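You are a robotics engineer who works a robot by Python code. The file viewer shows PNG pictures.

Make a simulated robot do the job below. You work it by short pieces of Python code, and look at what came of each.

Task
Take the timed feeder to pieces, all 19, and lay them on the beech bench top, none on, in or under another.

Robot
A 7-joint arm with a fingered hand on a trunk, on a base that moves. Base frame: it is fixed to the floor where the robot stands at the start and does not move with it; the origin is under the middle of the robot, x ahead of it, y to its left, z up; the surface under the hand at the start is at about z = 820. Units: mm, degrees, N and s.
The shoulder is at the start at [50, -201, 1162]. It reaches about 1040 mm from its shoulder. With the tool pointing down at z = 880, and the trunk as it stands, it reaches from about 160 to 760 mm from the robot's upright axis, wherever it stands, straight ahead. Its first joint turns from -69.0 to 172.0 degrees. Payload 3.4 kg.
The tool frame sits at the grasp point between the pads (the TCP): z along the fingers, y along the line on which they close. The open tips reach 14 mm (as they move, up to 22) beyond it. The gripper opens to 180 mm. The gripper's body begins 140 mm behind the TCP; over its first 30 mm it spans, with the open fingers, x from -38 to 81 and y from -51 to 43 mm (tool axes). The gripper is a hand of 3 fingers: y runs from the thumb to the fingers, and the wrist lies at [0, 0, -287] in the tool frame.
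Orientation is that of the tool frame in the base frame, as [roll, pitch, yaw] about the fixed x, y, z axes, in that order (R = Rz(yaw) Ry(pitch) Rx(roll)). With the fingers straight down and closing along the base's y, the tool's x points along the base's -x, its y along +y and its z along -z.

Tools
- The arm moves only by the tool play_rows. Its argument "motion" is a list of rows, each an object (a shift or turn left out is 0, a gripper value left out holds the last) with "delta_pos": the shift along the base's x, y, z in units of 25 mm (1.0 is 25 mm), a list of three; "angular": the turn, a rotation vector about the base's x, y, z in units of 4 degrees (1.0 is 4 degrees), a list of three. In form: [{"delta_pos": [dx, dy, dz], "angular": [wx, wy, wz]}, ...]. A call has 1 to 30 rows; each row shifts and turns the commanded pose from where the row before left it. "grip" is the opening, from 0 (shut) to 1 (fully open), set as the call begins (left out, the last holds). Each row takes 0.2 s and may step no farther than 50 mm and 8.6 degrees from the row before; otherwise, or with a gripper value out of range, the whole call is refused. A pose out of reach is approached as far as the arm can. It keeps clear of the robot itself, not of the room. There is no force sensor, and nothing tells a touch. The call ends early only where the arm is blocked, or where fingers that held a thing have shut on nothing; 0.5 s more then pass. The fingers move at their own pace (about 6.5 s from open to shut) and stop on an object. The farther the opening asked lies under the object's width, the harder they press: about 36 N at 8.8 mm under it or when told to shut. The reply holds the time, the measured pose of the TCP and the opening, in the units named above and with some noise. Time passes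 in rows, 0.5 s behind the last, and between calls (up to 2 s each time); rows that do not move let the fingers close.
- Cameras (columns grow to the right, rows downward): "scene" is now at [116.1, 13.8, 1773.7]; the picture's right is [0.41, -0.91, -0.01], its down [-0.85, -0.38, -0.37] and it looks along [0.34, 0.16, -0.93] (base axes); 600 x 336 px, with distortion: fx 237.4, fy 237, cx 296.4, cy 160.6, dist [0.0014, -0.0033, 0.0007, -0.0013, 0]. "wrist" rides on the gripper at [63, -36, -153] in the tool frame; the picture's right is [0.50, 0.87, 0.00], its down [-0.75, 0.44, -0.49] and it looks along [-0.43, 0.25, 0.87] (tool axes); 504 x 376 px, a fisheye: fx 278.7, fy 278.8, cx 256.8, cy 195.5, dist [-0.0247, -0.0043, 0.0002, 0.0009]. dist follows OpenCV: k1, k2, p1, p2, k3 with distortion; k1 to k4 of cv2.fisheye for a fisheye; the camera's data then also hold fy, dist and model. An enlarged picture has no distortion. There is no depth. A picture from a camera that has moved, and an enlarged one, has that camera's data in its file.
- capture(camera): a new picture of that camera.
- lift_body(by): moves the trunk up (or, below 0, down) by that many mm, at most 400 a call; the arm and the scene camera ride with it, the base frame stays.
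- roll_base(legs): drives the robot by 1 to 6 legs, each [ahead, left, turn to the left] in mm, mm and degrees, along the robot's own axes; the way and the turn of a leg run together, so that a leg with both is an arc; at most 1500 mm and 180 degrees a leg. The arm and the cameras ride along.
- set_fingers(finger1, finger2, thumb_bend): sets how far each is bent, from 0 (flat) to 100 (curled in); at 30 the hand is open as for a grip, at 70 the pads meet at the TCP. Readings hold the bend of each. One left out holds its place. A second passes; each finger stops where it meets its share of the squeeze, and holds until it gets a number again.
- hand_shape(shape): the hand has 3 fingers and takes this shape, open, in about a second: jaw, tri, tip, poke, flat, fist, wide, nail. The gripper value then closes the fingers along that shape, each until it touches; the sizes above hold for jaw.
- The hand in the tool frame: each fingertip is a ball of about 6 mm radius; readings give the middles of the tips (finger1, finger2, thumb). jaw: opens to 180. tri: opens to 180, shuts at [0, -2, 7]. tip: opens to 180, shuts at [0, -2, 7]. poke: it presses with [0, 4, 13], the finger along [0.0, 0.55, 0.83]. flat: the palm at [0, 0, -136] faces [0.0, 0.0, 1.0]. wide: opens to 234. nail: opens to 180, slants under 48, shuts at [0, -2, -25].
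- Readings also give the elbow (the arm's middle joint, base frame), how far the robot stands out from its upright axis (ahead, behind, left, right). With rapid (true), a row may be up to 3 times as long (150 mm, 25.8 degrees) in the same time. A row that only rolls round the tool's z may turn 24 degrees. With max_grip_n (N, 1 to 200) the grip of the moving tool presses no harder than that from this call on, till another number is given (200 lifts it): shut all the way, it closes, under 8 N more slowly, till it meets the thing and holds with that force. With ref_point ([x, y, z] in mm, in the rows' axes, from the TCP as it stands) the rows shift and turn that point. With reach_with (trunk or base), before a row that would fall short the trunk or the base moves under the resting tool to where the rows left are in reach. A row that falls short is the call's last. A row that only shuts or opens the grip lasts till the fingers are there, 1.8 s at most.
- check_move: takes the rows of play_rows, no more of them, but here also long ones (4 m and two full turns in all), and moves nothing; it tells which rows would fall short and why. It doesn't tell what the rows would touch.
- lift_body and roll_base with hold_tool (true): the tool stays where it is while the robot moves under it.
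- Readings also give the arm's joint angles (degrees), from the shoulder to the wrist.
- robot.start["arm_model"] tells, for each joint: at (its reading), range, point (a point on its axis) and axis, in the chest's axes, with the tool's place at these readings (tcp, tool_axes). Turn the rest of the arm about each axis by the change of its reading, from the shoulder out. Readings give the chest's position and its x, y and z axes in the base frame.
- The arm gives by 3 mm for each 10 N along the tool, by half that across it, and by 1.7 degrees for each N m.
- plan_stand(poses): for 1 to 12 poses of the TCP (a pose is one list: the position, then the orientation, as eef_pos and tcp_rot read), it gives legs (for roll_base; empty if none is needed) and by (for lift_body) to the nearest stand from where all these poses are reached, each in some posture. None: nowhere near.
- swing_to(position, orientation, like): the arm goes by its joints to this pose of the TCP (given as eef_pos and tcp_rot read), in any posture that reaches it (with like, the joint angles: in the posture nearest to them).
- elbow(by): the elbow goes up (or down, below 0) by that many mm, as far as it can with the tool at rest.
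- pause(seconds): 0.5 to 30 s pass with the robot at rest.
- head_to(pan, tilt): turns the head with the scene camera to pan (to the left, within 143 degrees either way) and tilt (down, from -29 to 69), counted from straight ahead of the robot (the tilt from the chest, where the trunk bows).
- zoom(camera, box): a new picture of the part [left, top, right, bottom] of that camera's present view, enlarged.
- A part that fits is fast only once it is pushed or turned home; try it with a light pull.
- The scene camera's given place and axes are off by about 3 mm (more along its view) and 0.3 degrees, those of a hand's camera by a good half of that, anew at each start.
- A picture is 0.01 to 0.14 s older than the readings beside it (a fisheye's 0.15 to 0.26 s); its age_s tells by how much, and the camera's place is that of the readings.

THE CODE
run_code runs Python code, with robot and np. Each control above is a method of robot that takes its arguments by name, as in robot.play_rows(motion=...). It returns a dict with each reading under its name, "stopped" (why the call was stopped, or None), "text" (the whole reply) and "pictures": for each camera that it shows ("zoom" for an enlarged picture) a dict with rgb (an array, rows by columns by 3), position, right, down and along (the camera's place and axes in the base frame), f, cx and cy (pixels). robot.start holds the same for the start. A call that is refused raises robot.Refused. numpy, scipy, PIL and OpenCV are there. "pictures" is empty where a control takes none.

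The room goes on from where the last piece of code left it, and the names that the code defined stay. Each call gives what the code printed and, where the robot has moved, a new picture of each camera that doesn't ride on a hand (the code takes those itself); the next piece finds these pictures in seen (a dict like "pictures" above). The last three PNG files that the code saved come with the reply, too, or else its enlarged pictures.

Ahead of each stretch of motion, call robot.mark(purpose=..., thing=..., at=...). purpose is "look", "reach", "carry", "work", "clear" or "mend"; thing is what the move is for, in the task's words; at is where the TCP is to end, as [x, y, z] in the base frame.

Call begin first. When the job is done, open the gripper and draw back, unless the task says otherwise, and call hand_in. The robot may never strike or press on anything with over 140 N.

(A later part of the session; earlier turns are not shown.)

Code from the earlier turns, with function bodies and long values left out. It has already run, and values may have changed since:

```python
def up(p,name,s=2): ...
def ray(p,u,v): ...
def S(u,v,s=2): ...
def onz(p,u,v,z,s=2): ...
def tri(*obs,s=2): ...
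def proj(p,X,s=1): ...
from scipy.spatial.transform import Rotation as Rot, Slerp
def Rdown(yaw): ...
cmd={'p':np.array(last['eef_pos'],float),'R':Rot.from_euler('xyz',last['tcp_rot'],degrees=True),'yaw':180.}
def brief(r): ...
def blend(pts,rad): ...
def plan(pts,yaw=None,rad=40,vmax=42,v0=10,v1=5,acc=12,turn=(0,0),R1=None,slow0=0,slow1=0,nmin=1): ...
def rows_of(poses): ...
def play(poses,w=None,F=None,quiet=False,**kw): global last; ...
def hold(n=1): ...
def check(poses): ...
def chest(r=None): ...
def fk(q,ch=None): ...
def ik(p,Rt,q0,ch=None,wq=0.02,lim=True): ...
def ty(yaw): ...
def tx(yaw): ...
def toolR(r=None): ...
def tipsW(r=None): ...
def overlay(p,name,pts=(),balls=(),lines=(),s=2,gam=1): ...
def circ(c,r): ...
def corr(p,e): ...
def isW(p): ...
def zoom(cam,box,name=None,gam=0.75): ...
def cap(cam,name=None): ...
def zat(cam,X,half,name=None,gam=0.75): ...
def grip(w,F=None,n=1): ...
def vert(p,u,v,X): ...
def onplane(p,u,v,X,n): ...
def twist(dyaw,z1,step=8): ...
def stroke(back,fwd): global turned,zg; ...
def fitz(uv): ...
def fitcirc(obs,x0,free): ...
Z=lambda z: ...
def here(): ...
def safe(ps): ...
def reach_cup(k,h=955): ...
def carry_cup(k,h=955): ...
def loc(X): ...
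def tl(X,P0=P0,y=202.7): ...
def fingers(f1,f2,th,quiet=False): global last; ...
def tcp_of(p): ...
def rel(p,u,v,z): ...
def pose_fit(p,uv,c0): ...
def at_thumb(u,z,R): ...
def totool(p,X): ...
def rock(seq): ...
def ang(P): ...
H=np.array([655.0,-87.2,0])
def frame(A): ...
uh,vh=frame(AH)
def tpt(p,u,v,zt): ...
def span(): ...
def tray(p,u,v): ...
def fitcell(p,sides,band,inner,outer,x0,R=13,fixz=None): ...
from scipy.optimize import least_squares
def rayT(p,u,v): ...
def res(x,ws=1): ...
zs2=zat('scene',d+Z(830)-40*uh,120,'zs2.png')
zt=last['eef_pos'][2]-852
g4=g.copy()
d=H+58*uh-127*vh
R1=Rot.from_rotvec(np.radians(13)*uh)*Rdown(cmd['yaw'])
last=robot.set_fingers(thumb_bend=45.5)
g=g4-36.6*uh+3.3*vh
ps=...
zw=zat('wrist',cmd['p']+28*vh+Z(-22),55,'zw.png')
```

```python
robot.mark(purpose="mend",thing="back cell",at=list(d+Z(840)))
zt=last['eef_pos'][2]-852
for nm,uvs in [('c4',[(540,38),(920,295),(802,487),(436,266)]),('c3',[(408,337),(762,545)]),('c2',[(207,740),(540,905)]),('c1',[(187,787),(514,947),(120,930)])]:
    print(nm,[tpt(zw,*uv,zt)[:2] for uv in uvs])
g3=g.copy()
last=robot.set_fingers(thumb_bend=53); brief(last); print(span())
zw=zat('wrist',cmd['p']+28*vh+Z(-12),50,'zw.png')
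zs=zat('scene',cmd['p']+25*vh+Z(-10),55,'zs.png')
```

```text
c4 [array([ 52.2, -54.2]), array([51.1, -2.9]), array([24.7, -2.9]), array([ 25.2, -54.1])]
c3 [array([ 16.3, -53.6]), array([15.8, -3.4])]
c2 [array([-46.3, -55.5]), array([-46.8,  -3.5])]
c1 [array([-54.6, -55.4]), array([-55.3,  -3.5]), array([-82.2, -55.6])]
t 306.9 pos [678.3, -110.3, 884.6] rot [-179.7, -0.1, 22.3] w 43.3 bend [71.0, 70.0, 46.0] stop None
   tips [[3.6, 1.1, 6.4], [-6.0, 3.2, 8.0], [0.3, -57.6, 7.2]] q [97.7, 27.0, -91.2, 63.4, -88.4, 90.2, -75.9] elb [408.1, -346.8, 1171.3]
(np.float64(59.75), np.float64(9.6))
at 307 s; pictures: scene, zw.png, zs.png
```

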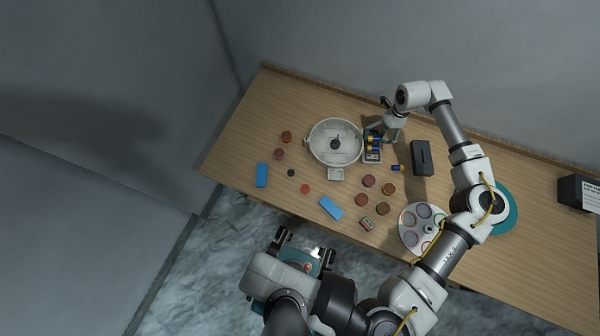

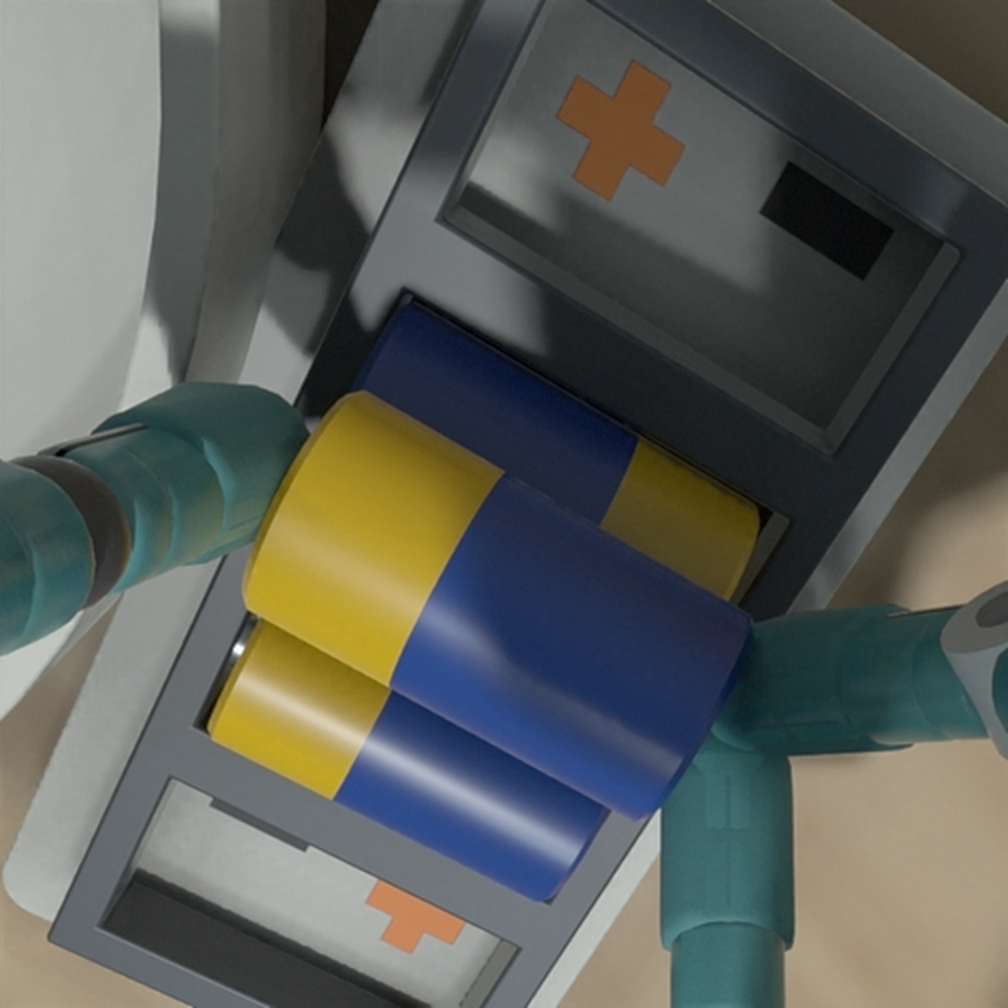

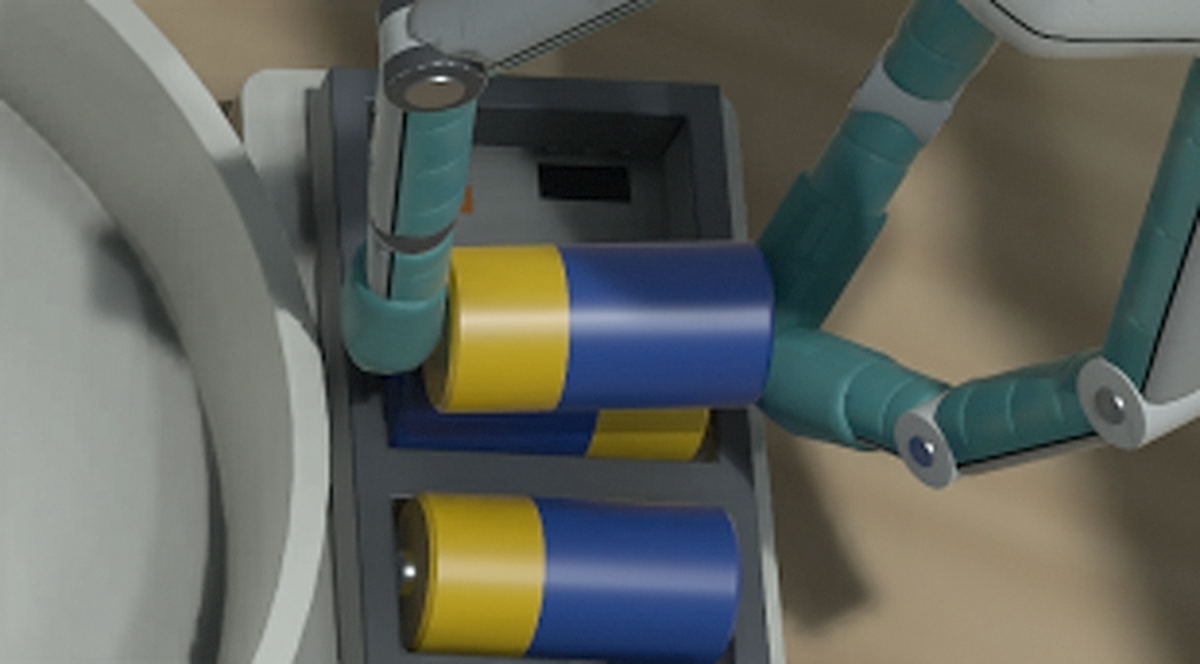

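```python
silw=[(385,400),(505,473),(620,540),(735,607),(260,617),(390,687),(510,752),(625,816)]
sils=[(480,247),(563,245),(650,244),(745,242),(455,412),(555,410),(650,408),(745,405)]
ringw=[(505,473),(465,530),(428,595),(403,650),(390,687)]
rings=[(565,250),(570,320),(557,405)]
x0=np.r_[cmd['p']+33*vh+Z(-6),0.1,0,0,0,0,13]
s=least_squares(res,x0,diff_step=1e-5); x=s.x
a=np.cos(x[3])*(-vh*np.cos(x[4])+uh*np.sin(x[4]))+np.sin(x[3])*Z(1)
print(x,np.degrees(x[3:5]),np.abs(s.fun).max())
ci,co=totool(zw,x[:3]-16*a),totool(zw,x[:3]+32*a); print(ci,co)
th=float(np.clip(x[3],0,0.2)); hs=[-c[2]*np.cos(th)-c[1]*np.sin(th) for c in (ci,co)]; print(np.degrees(th),hs)
zp=max(820.0+13-min(hs),835); print(zp)
assert 834<zp<842
R1=Rot.from_rotvec(th*uh)*Rdown(cmd['yaw'])
robot.mark(purpose="mend",thing="back cell",at=list(d+Z(zp)))
ps=safe(plan([g+Z(897),d+Z(890),d+Z(zp)],R1=R1,rad=[9,35],vmax=22,acc=6,v0=6,slow1=7,v1=3,turn=(25,15)))
play(ps); print(span())
zw=zat('wrist',cmd['p']+25*vh+Z(-5),60,'zw.png')
zs=zat('scene',cmd['p']+25*vh+Z(-5),60,'zs.png')
```

```text
[663.  -79.  880.3   0.1   0.   -2.    0.3  -0.2  12.9] [5.1 0.3] 0.5178440060966303
[ -1.8 -51.1   6.7] [-1.6 -3.3  2.3]
5.104157262397489 [np.float64(-2.1082737751760003), np.float64(-1.9600553814356036)]
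835.108273775176
t 309.7 pos [755.3, -184.2, 835.2] rot [-174.9, -0.3, 22.4] w 43.5 bend [71.0, 70.0, 46.0] stop None
   tips [[3.6, 1.1, 6.4], [-6.0, 3.2, 8.0], [0.3, -57.6, 7.2]] q [92.6, 21.8, -89.7, 34.5, -86.3, 87.5, -100.0] elb [417.4, -313.8, 1142.0]
(np.float64(59.75), np.float64(9.6))
at 310 s; pictures: scene, zw.png, zs.png
```

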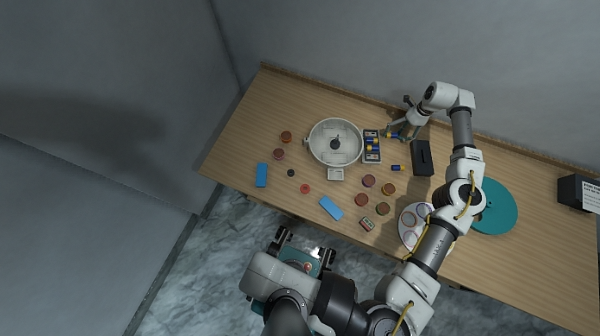

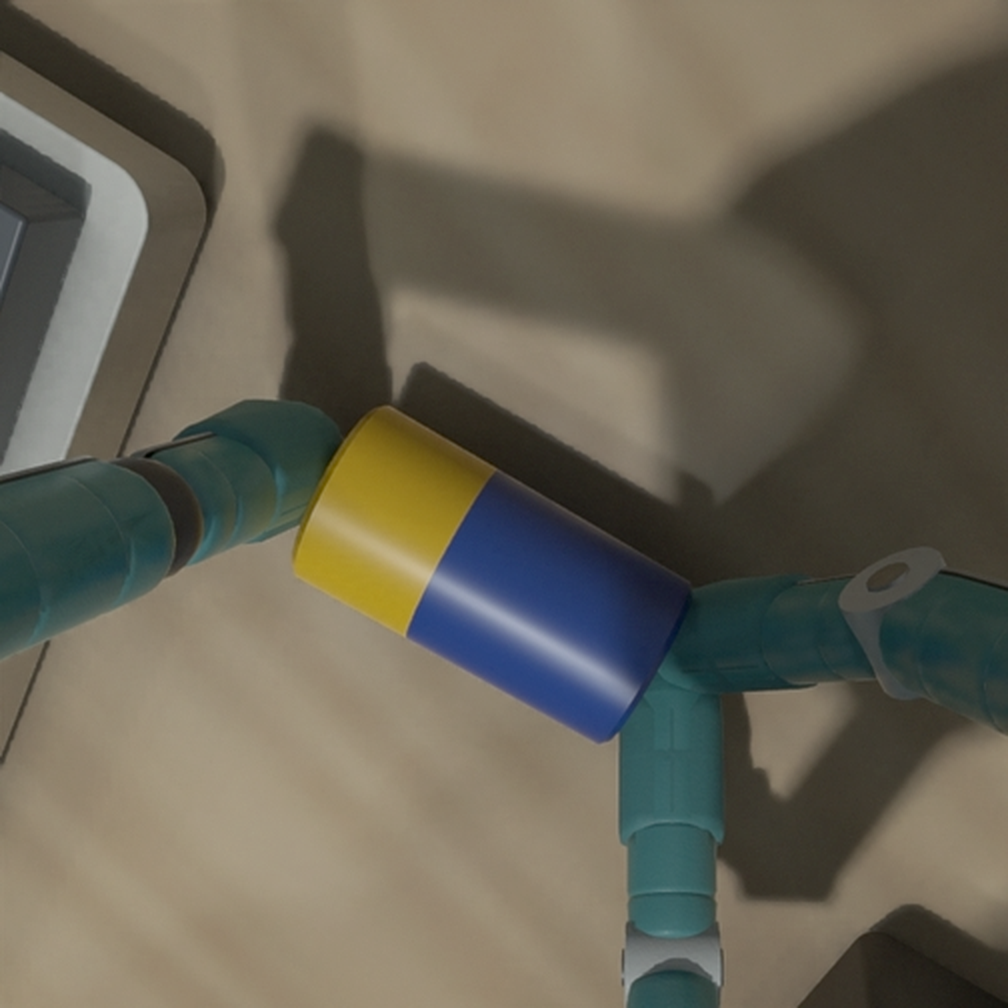

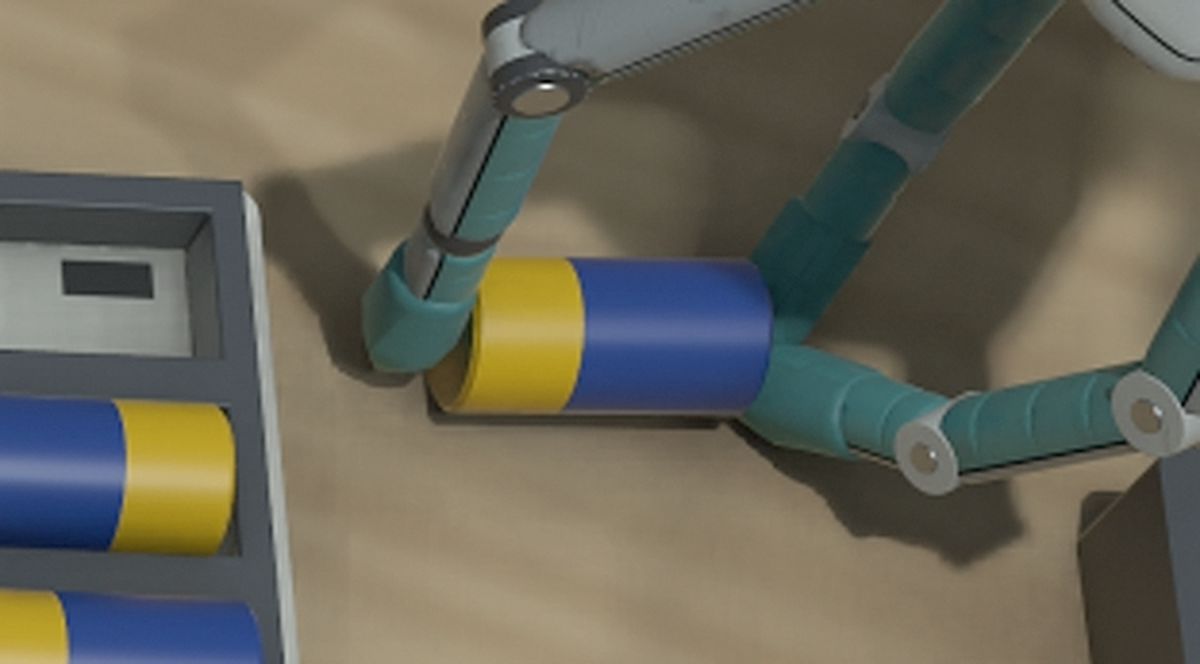

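```python
robot.mark(purpose="clear",thing="back cell",at=list(d+Z(870)))
fingers(64,64,42); print(span())
zw=zat('wrist',cmd['p']+25*vh+Z(-5),60,'zw.png')
zs=zat('scene',cmd['p']+25*vh+Z(-5),60,'zs.png')
```

```text
t 312.0 pos [755.4, -183.9, 834.7] rot [-174.9, -0.3, 22.4] w 66.1 bend [64.0, 64.0, 42.0] stop None
   tips [[17.3, 10.0, 6.9], [-17.8, 10.6, 7.1], [-0.3, -68.9, 7.0]] q [92.6, 21.7, -89.7, 34.2, -86.3, 87.5, -100.1] elb [417.8, -314.3, 1139.1]
(np.float64(79.2), np.float64(35.1))
at 312 s; pictures: scene, zw.png, zs.png
```

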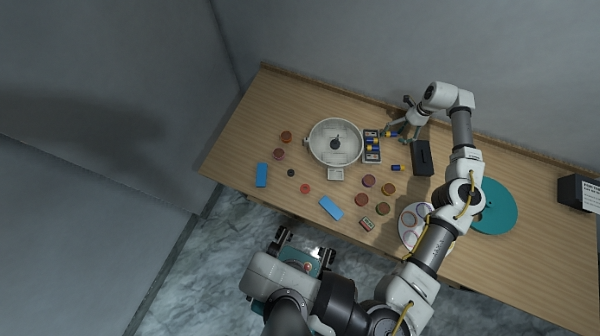

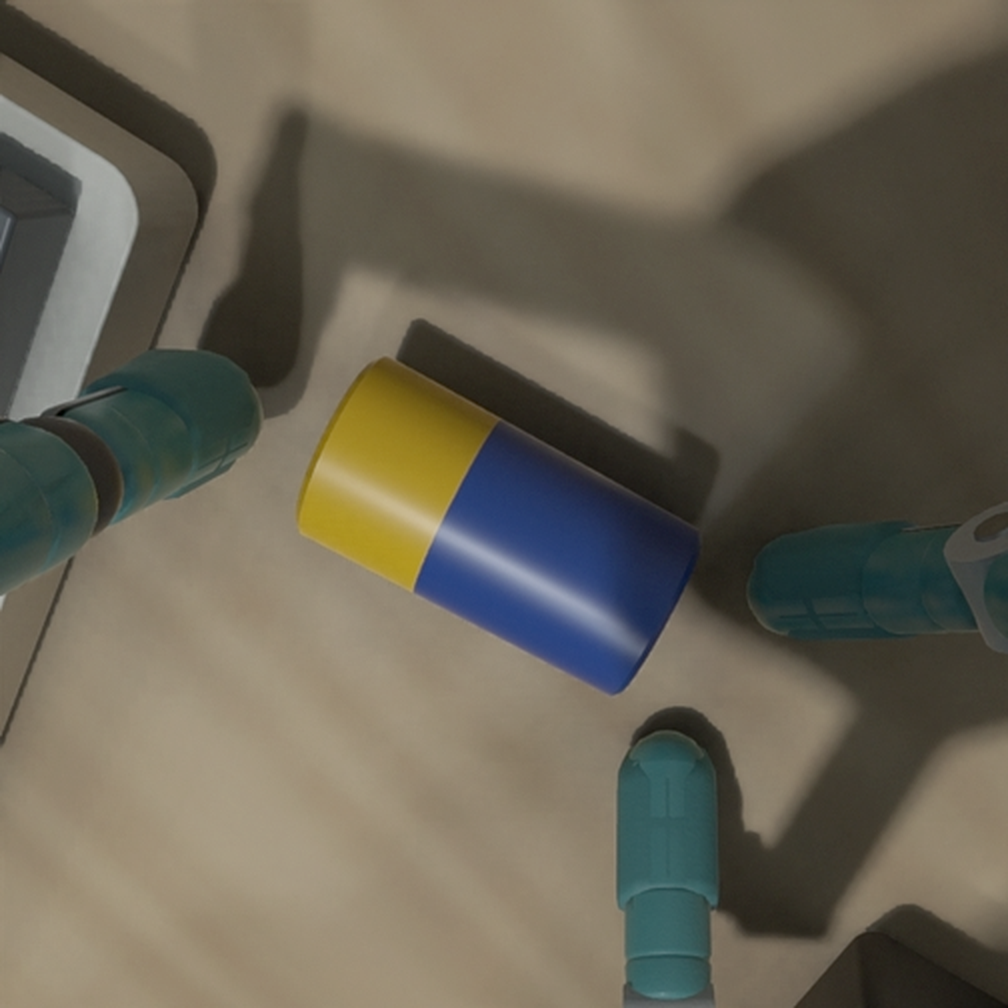

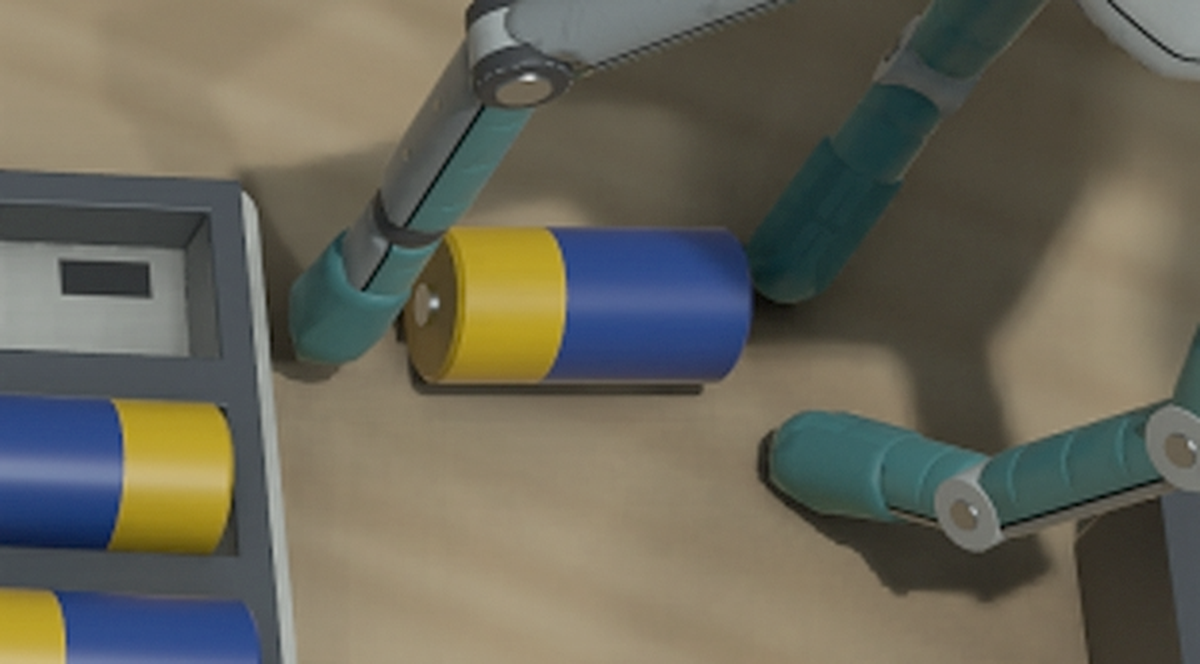

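```python
g=g3+2.8*vh+1.5*uh
robot.mark(purpose="reach",thing="third cell",at=list(g+Z(868)))
ps=safe(plan([d+Z(899),g+Z(899),g+Z(887)],rad=[26,11],vmax=26,acc=8,v0=7,slow0=6,v1=6,turn=(25,12)))
play(ps)
fingers(66,66,47); print(span())
zw=zat('wrist',cmd['p']+32*vh+Z(-30),55,'zw.png')
zs=zat('scene',cmd['p']-20*vh+Z(-25),80,'zs.png')
```

```text
t 314.2 pos [679.1, -108.6, 887.4] rot [-180.0, 0.2, 22.4] w 66.2 bend [64.0, 64.0, 42.0] stop None
   tips [[17.3, 10.0, 6.9], [-16.7, 9.9, 6.9], [-0.3, -68.9, 7.0]] q [98.7, 26.4, -92.7, 63.0, -87.3, 90.0, -75.9] elb [407.5, -342.2, 1176.8]
t 315.1 pos [679.1, -108.3, 887.4] rot [-179.9, 0.2, 22.4] w 52.5 bend [66.0, 66.0, 47.0] stop None
   tips [[13.2, 8.5, 6.8], [-12.5, 6.9, 7.0], [0.1, -57.6, 7.4]] q [98.7, 26.4, -92.7, 62.9, -87.3, 90.0, -76.0] elb [407.5, -342.2, 1176.8]
(np.float64(65.3), np.float64(25.7))
at 315 s; pictures: scene, zw.png, zs.png
```

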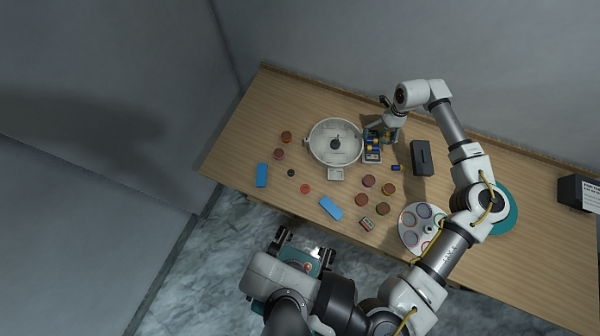

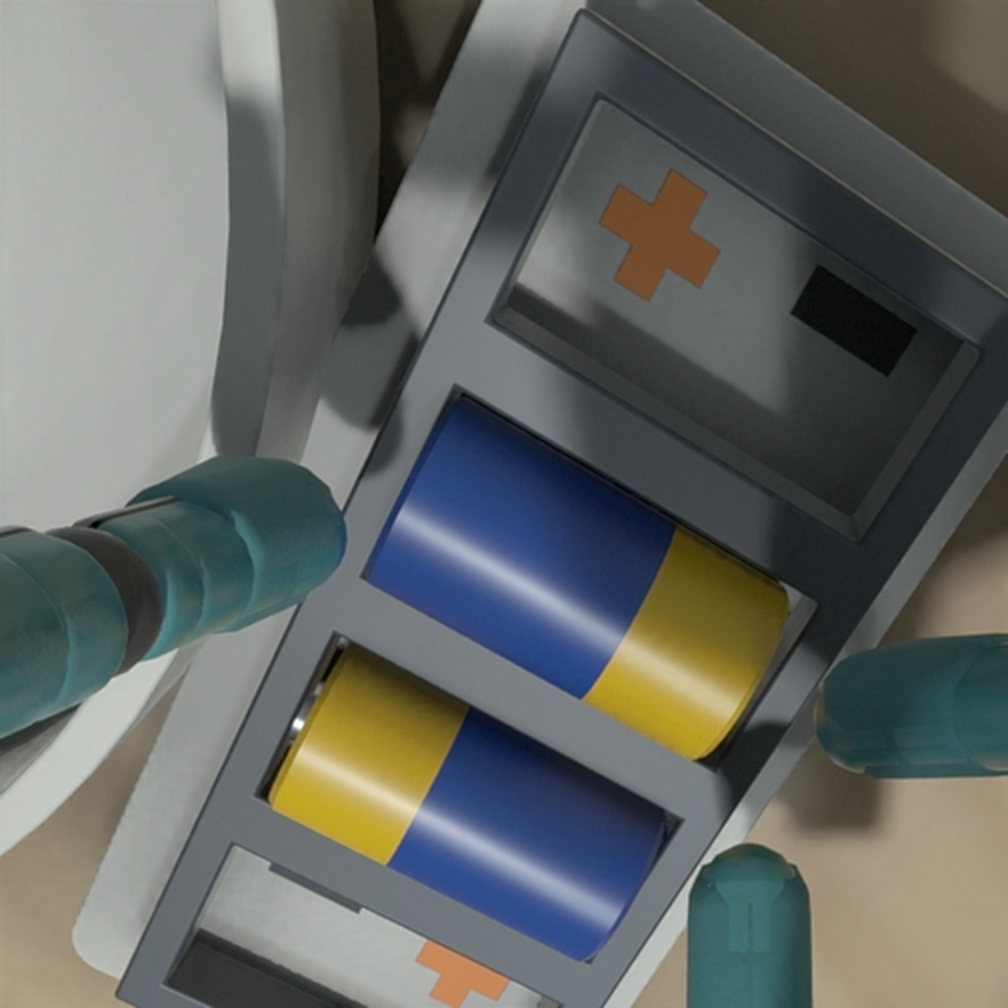

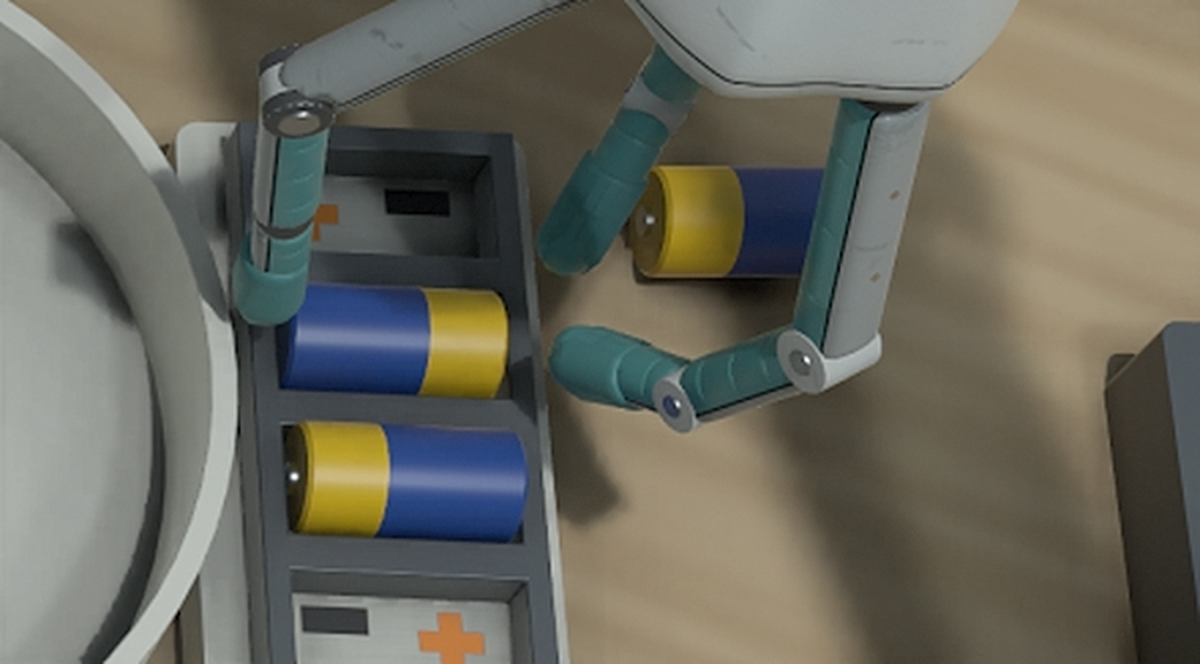

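```python
zt=last['eef_pos'][2]-852
for nm,uvs in [('c4',[(595,95),(981,349),(860,541),(484,320)]),('c3',[(455,383),(818,603),(716,769),(360,576)]),('c2',[(334,631),(686,819),(590,965),(254,797)]),('c1',[(232,843),(165,982)])]:
    P=np.array([tpt(zw,*uv,zt)[:2] for uv in uvs]); print(nm,P.tolist().__repr__()[:0],np.round(P,1).tolist(),P.mean(0))
print('c3 ends',[np.round(tpt(zw,*uv,zt+dz)[:2],1).tolist() for uv,dz in [((462,400),4),((368,577),-4),((787,590),4),((698,762),-4)]])
print('c2 ends',[np.round(tpt(zw,*uv,zt+dz)[:2],1).tolist() for uv,dz in [((270,803),-6),((586,961),-6)]])
print('wall',[np.round(tpt(zw,*uv,last['eef_pos'][2]-867)[:2],1).tolist() for uv in [(281,200),(279,300),(268,400),(260,450),(150,670),(100,745)]])
print('thumb',[np.round(tpt(zw,*uv,7)[:2],1).tolist() for uv in [(346,535),(275,457),(300,600)]])
```

```text
c4  [[51.0, -51.4], [50.5, 0.8], [23.8, 0.7], [23.7, -52.0]] [ 37.3 -25.5]
c3  [[15.5, -52.0], [14.2, 0.3], [-12.8, 0.5], [-12.3, -52.6]] [  1.2 -25.9]
c2  [[-20.8, -52.7], [-21.5, 0.7], [-49.6, 0.0], [-48.8, -53.0]] [-35.2 -26.2]
c1  [[-57.1, -53.1], [-84.1, -53.5]] [-70.6 -53.3]
c3 ends [[13.1, -50.7], [-10.4, -51.4], [12.7, -3.3], [-11.5, -2.9]]
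c2 ends [[-45.0, -50.4], [-45.7, -2.0]]
wall [[26.7, -74.6], [17.3, -71.1], [6.9, -68.3], [1.3, -67.1], [-30.3, -69.2], [-43.0, -71.3]]
thumb [[2.1, -53.6], [6.0, -63.3], [-7.1, -55.2]]
at 315 s; pictures: none, as the robot has not moved
```

```python
g=here()+0.7*vh+0.8*uh
robot.mark(purpose="reach",thing="third cell",at=list(g+Z(868.2)))
play(plan([g+Z(880),g+Z(868.2)],rad=[3],vmax=7,v0=7,v1=3,slow1=8,acc=4),F=15)
zw0=zat('wrist',cmd['p']+28*vh+Z(-15),50,'zw0.png')
t=np.array(last['fingertips'])
if t[:,2].min()>6 and abs(t[2,1]+57.8)<1.5:
    last=robot.set_fingers(finger1=70.5,finger2=70.5); brief(last); print(span())
zw=zat('wrist',cmd['p']+28*vh+Z(-15),50,'zw.png')
zs=zat('scene',cmd['p']+25*vh+Z(-15),60,'zs.png')
```

```text
t 316.8 pos [679.4, -108.8, 868.3] rot [-179.9, 0.2, 22.4] w 52.8 bend [66.0, 66.0, 47.0] stop None
   tips [[13.2, 8.5, 6.8], [-12.5, 6.9, 7.0], [0.1, -57.6, 7.4]] q [97.2, 26.4, -93.0, 62.9, -88.0, 88.5, -76.0] elb [407.1, -340.6, 1168.1]
t 318.3 pos [678.9, -108.4, 868.3] rot [-179.9, 0.2, 22.4] w 46.7 bend [69.0, 70.0, 47.0] stop None
   tips [[8.4, 3.7, 7.2], [-5.1, 3.4, 6.9], [0.2, -58.8, 8.1]] q [97.2, 26.3, -93.1, 62.9, -88.0, 88.5, -75.9] elb [407.1, -340.6, 1168.1]
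(np.float64(62.349999999999994), np.float64(13.5))
at 318 s; pictures: scene, zw0.png, zw.png, zs.png
```

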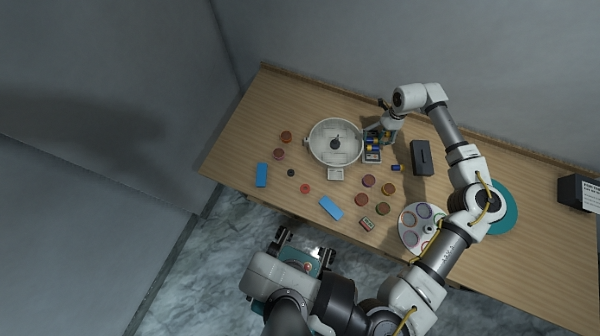

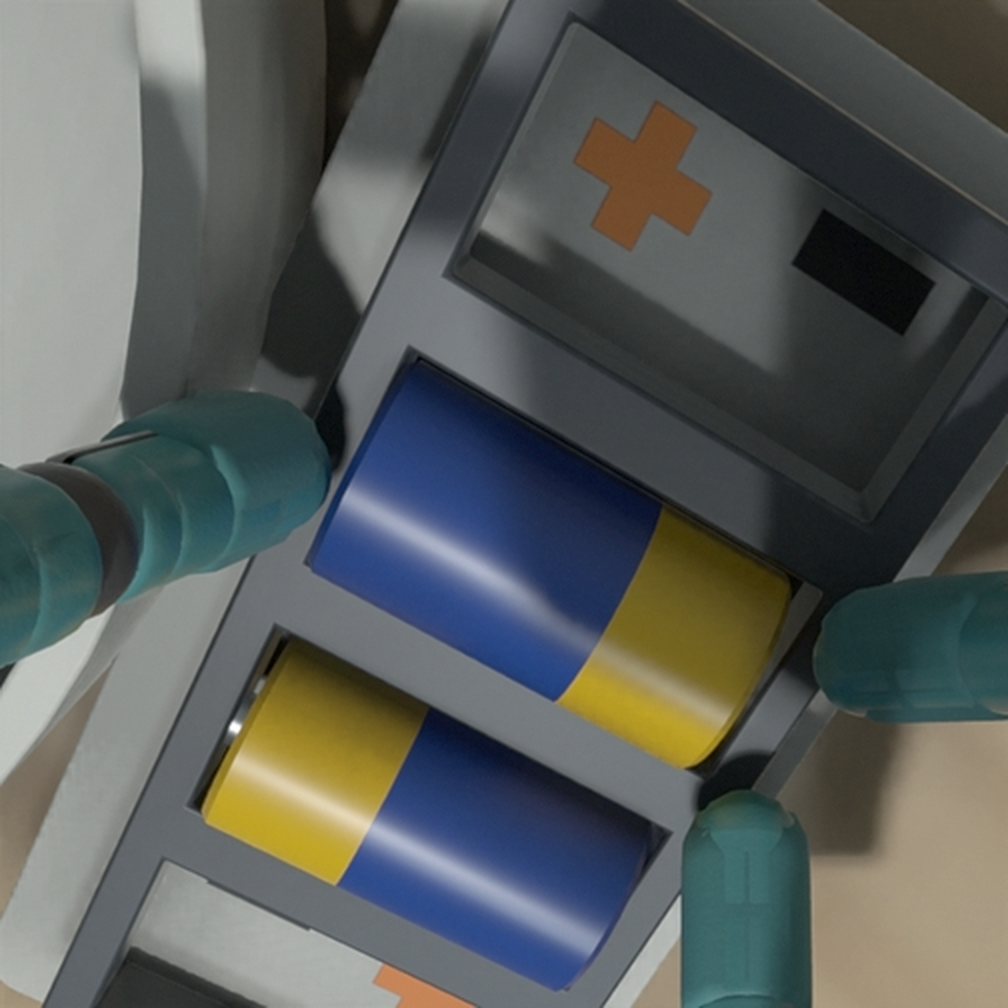

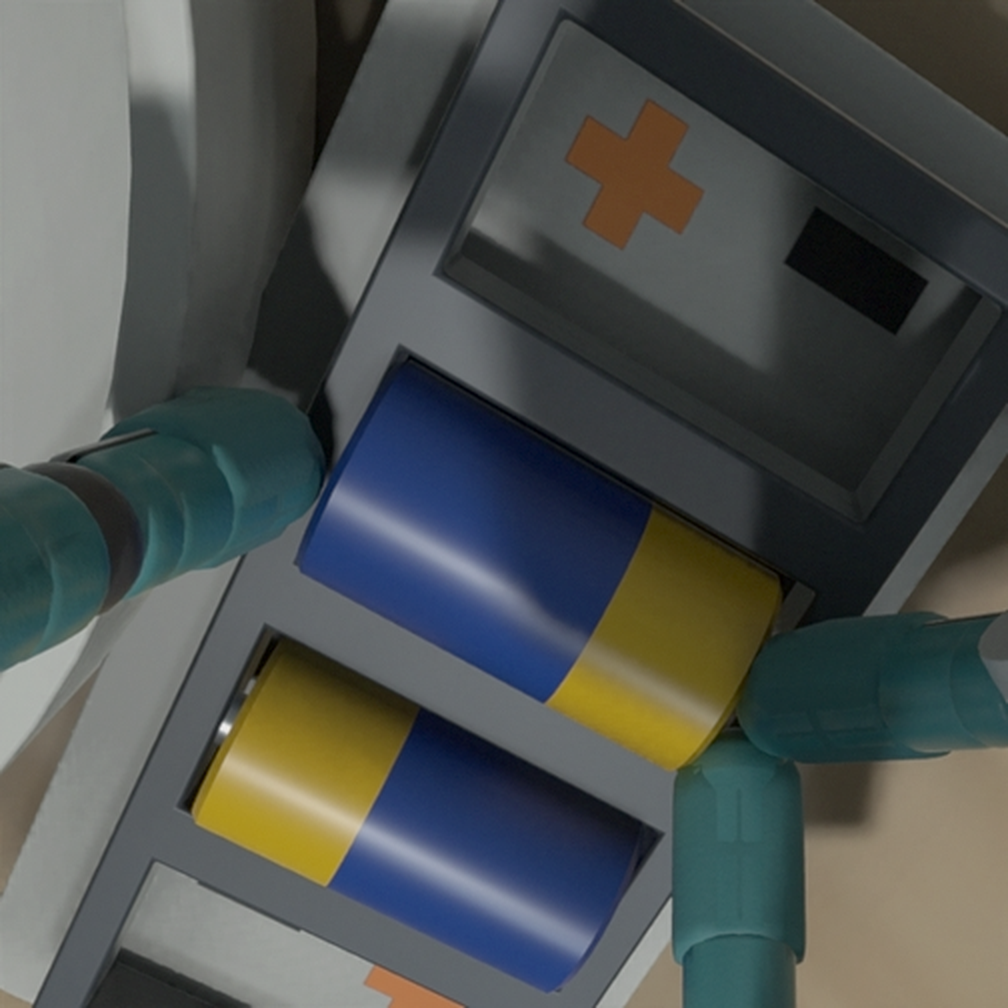

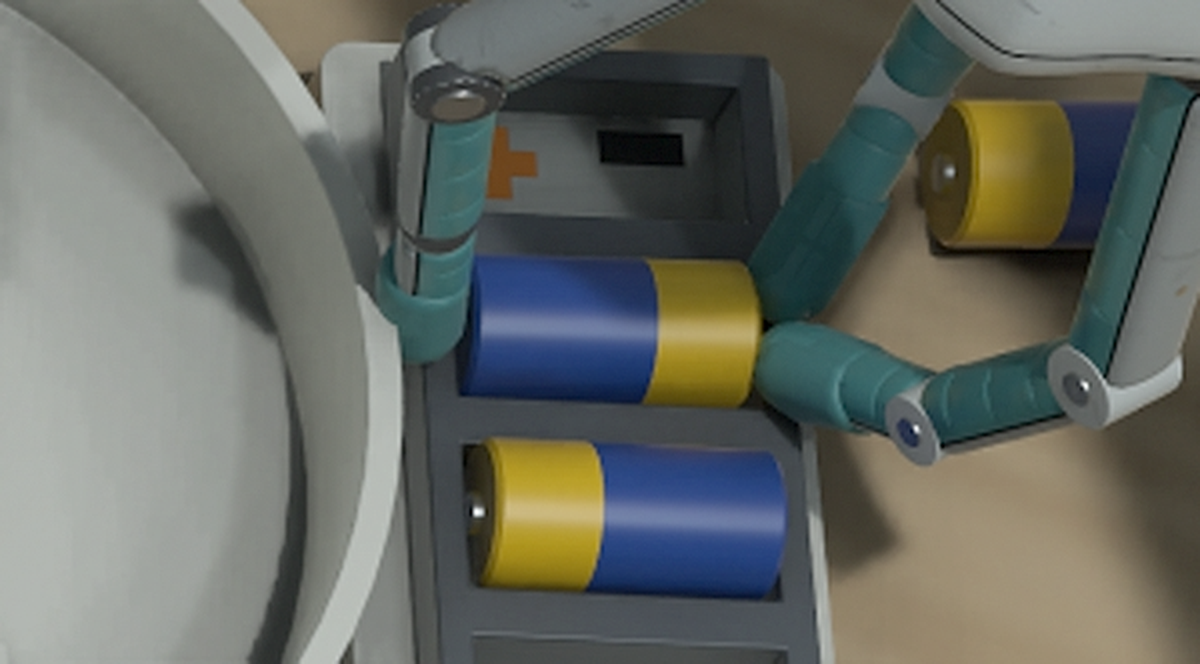

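```python
zt=last['eef_pos'][2]-852
for nm,uvs in [('c4',[(561,11),(1003,308),(858,521),(432,273)]),('c3',[(400,344),(815,590),(292,565)]),('c2',[(264,622),(664,833),(557,993),(176,808)])]:
    P=np.array([tpt(zw,*uv,zt)[:2] for uv in uvs]); print(nm,np.round(P,1).tolist(),P.mean(0))
silw=[(425,366),(540,438),(652,507),(760,574),(312,580),(430,641),(548,703),(660,762)]
sils=[(490,255),(570,257),(650,259),(735,261),(480,398),(570,401),(650,404),(735,407)]
ringw=[(651,508),(634,555),(606,612),(577,668),(549,702)]
rings=[(652,265),(658,325),(650,398)]
x0=np.r_[cmd['p']+20*vh+Z(-15),0.0,0,0,0,0,13]+1e-3
s=least_squares(res,x0,diff_step=1e-5); x=s.x
a=np.cos(x[3])*(-vh*np.cos(x[4])+uh*np.sin(x[4]))+np.sin(x[3])*Z(1)
print(x,np.degrees(x[3:5]),np.abs(s.fun).max())
ci,co=totool(zw,x[:3]-32*a),totool(zw,x[:3]+16*a); print(ci,co)
```

```text
c4 [[51.2, -51.6], [50.1, 0.6], [23.5, -0.2], [23.5, -52.3]] [ 37.1 -25.9]
c3 [[15.3, -52.2], [14.3, -0.2], [-12.9, -52.9]] [  5.6 -35.1]
c2 [[-20.9, -53.0], [-21.8, 0.2], [-49.8, -0.4], [-48.9, -53.4]] [-35.3 -26.6]
[671.8 -88.9 851.4   0.   -0.   -4.3   0.5   0.4  12.7] [ 1.5 -0.7] 0.812514551474683
[  0.8 -52.6  16.9] [ 0.1 -4.6 15.8]
at 318 s; pictures: none, as the robot has not moved
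```

```python
g=here()-0.6*vh-0.4*uh
play(plan([g+Z(866.2)],vmax=3,v0=3,v1=3))
last=robot.set_fingers(finger1=71,finger2=70.5); brief(last); print(span())
zw=zat('wrist',cmd['p']+28*vh+Z(-15),50,'zw.png')
zs=zat('scene',cmd['p']+25*vh+Z(-15),60,'zs.png')
```

```text
t 319.2 pos [678.0, -109.0, 867.8] rot [-179.9, 0.1, 22.5] w 47.9 bend [69.0, 70.0, 47.0] stop None
   tips [[8.1, 5.9, 6.9], [-5.1, 3.4, 6.9], [-0.6, -57.4, 8.5]] q [97.2, 26.3, -93.1, 62.9, -88.0, 88.4, -75.9] elb [407.1, -340.6, 1168.1]
t 320.7 pos [678.3, -109.5, 867.7] rot [-179.9, 0.2, 22.4] w 46.5 bend [71.0, 70.0, 47.0] stop None
   tips [[3.3, 3.4, 6.2], [-6.4, 2.8, 6.1], [-0.6, -58.5, 8.2]] q [97.1, 26.3, -93.1, 62.8, -88.0, 88.4, -76.0] elb [408.1, -342.8, 1166.0]
(np.float64(61.6), np.float64(9.7))
at 321 s; pictures: scene, zw.png, zs.png
```

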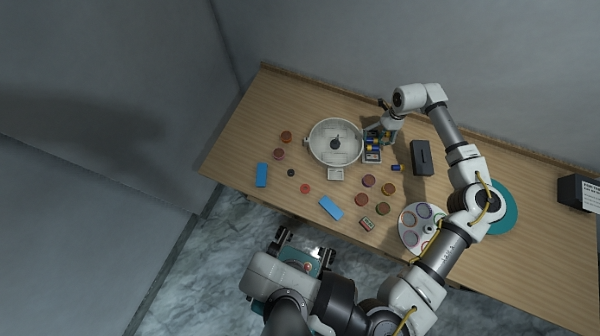

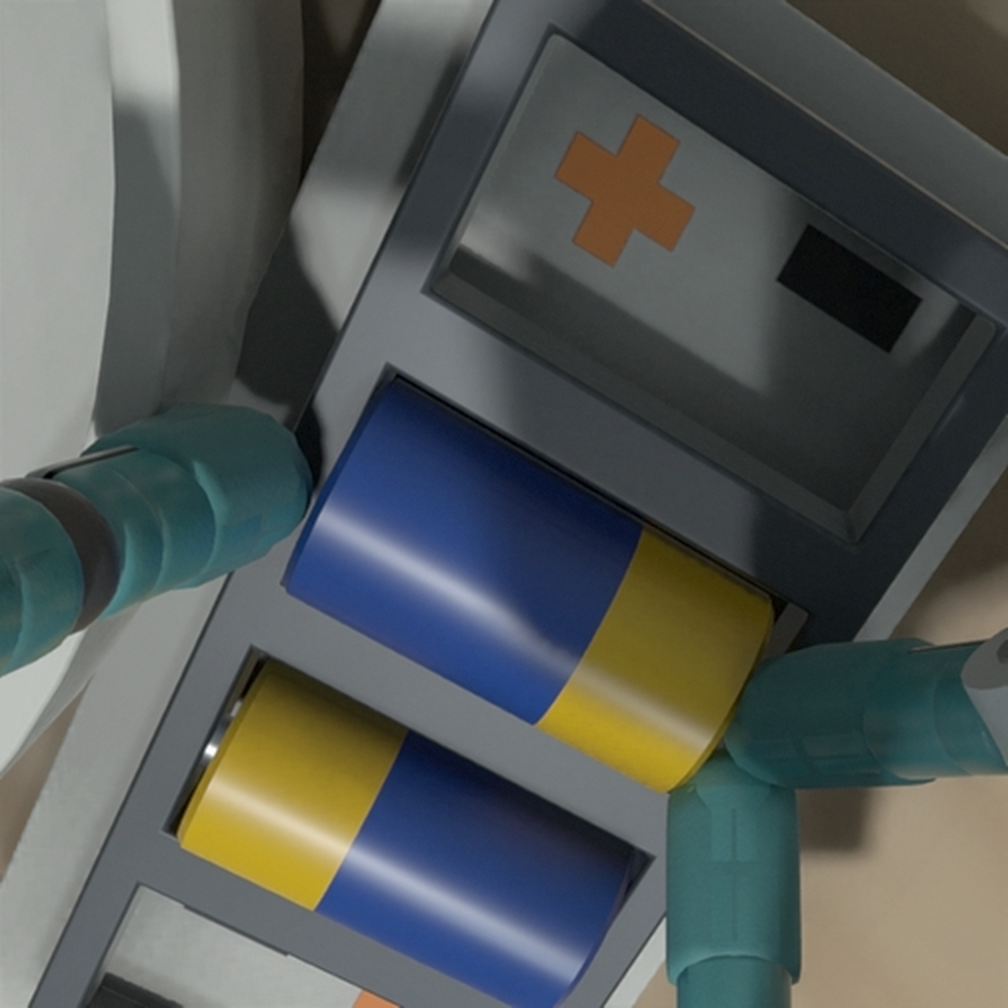

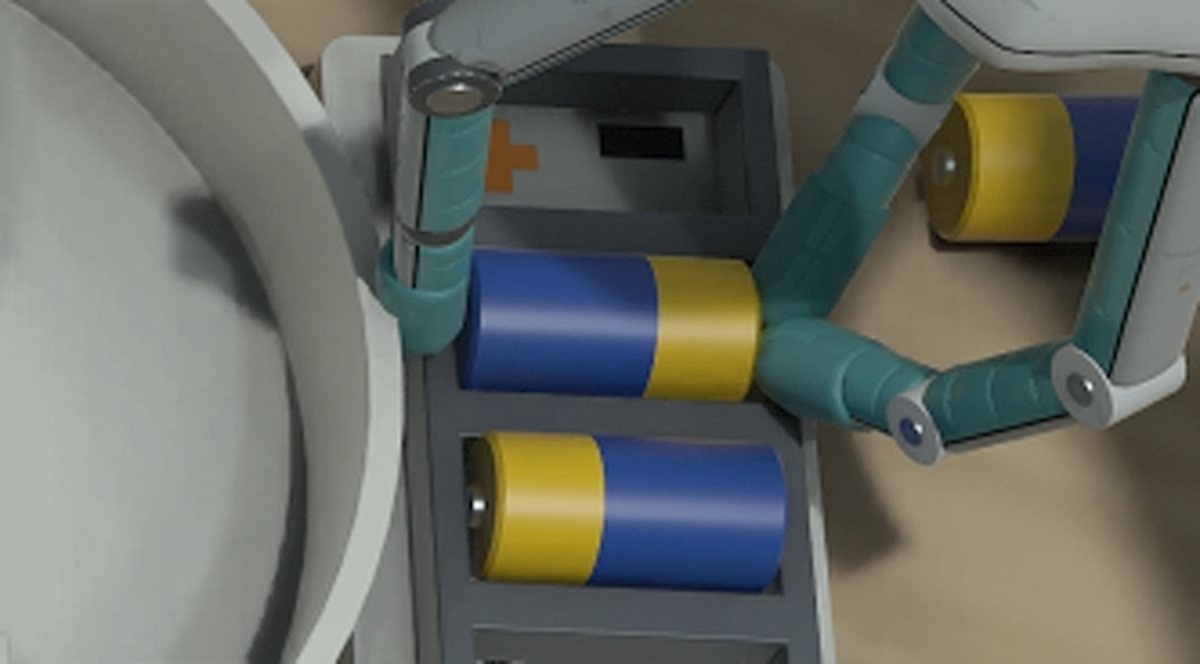

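```python
last=robot.set_fingers(thumb_bend=53); brief(last); print(span())
zw0=zat('wrist',cmd['p']+28*vh+Z(-15),50,'zw0.png')
d=H+6*uh-131*vh
sp=span()
if 54<sp[0]<60.5 and sp[1]<13:
    robot.mark(purpose="carry",thing="third cell",at=list(d+Z(848)))
    play(plan([g+Z(886)],vmax=8,v0=4,slow0=8,v1=8,acc=4)); print(span())
zw=zat('wrist',cmd['p']+28*vh+Z(-15),50,'zw.png')
zs=zat('scene',cmd['p']+25*vh+Z(-15),60,'zs.png')
```

```text
t 321.6 pos [677.0, -108.5, 869.4] rot [-179.9, 0.2, 22.5] w 41.9 bend [70.0, 69.0, 50.0] stop None
   tips [[4.5, 5.0, 7.0], [-5.9, 5.2, 8.3], [0.0, -51.4, 7.0]] q [97.2, 26.2, -93.0, 62.7, -87.9, 88.5, -76.1] elb [409.5, -341.2, 1169.5]
(np.float64(56.5), np.float64(10.4))
t 322.9 pos [678.8, -108.6, 886.7] rot [-179.9, 0.2, 22.4] w 41.9 bend [70.0, 69.0, 50.0] stop None
   tips [[3.9, 4.6, 6.7], [-5.8, 5.6, 8.9], [0.0, -51.4, 7.0]] q [98.5, 26.3, -92.5, 62.8, -87.4, 90.0, -75.9] elb [409.0, -342.6, 1180.1]
(np.float64(56.5), np.float64(9.7))
at 323 s; pictures: scene, zw0.png, zw.png, zs.png
```

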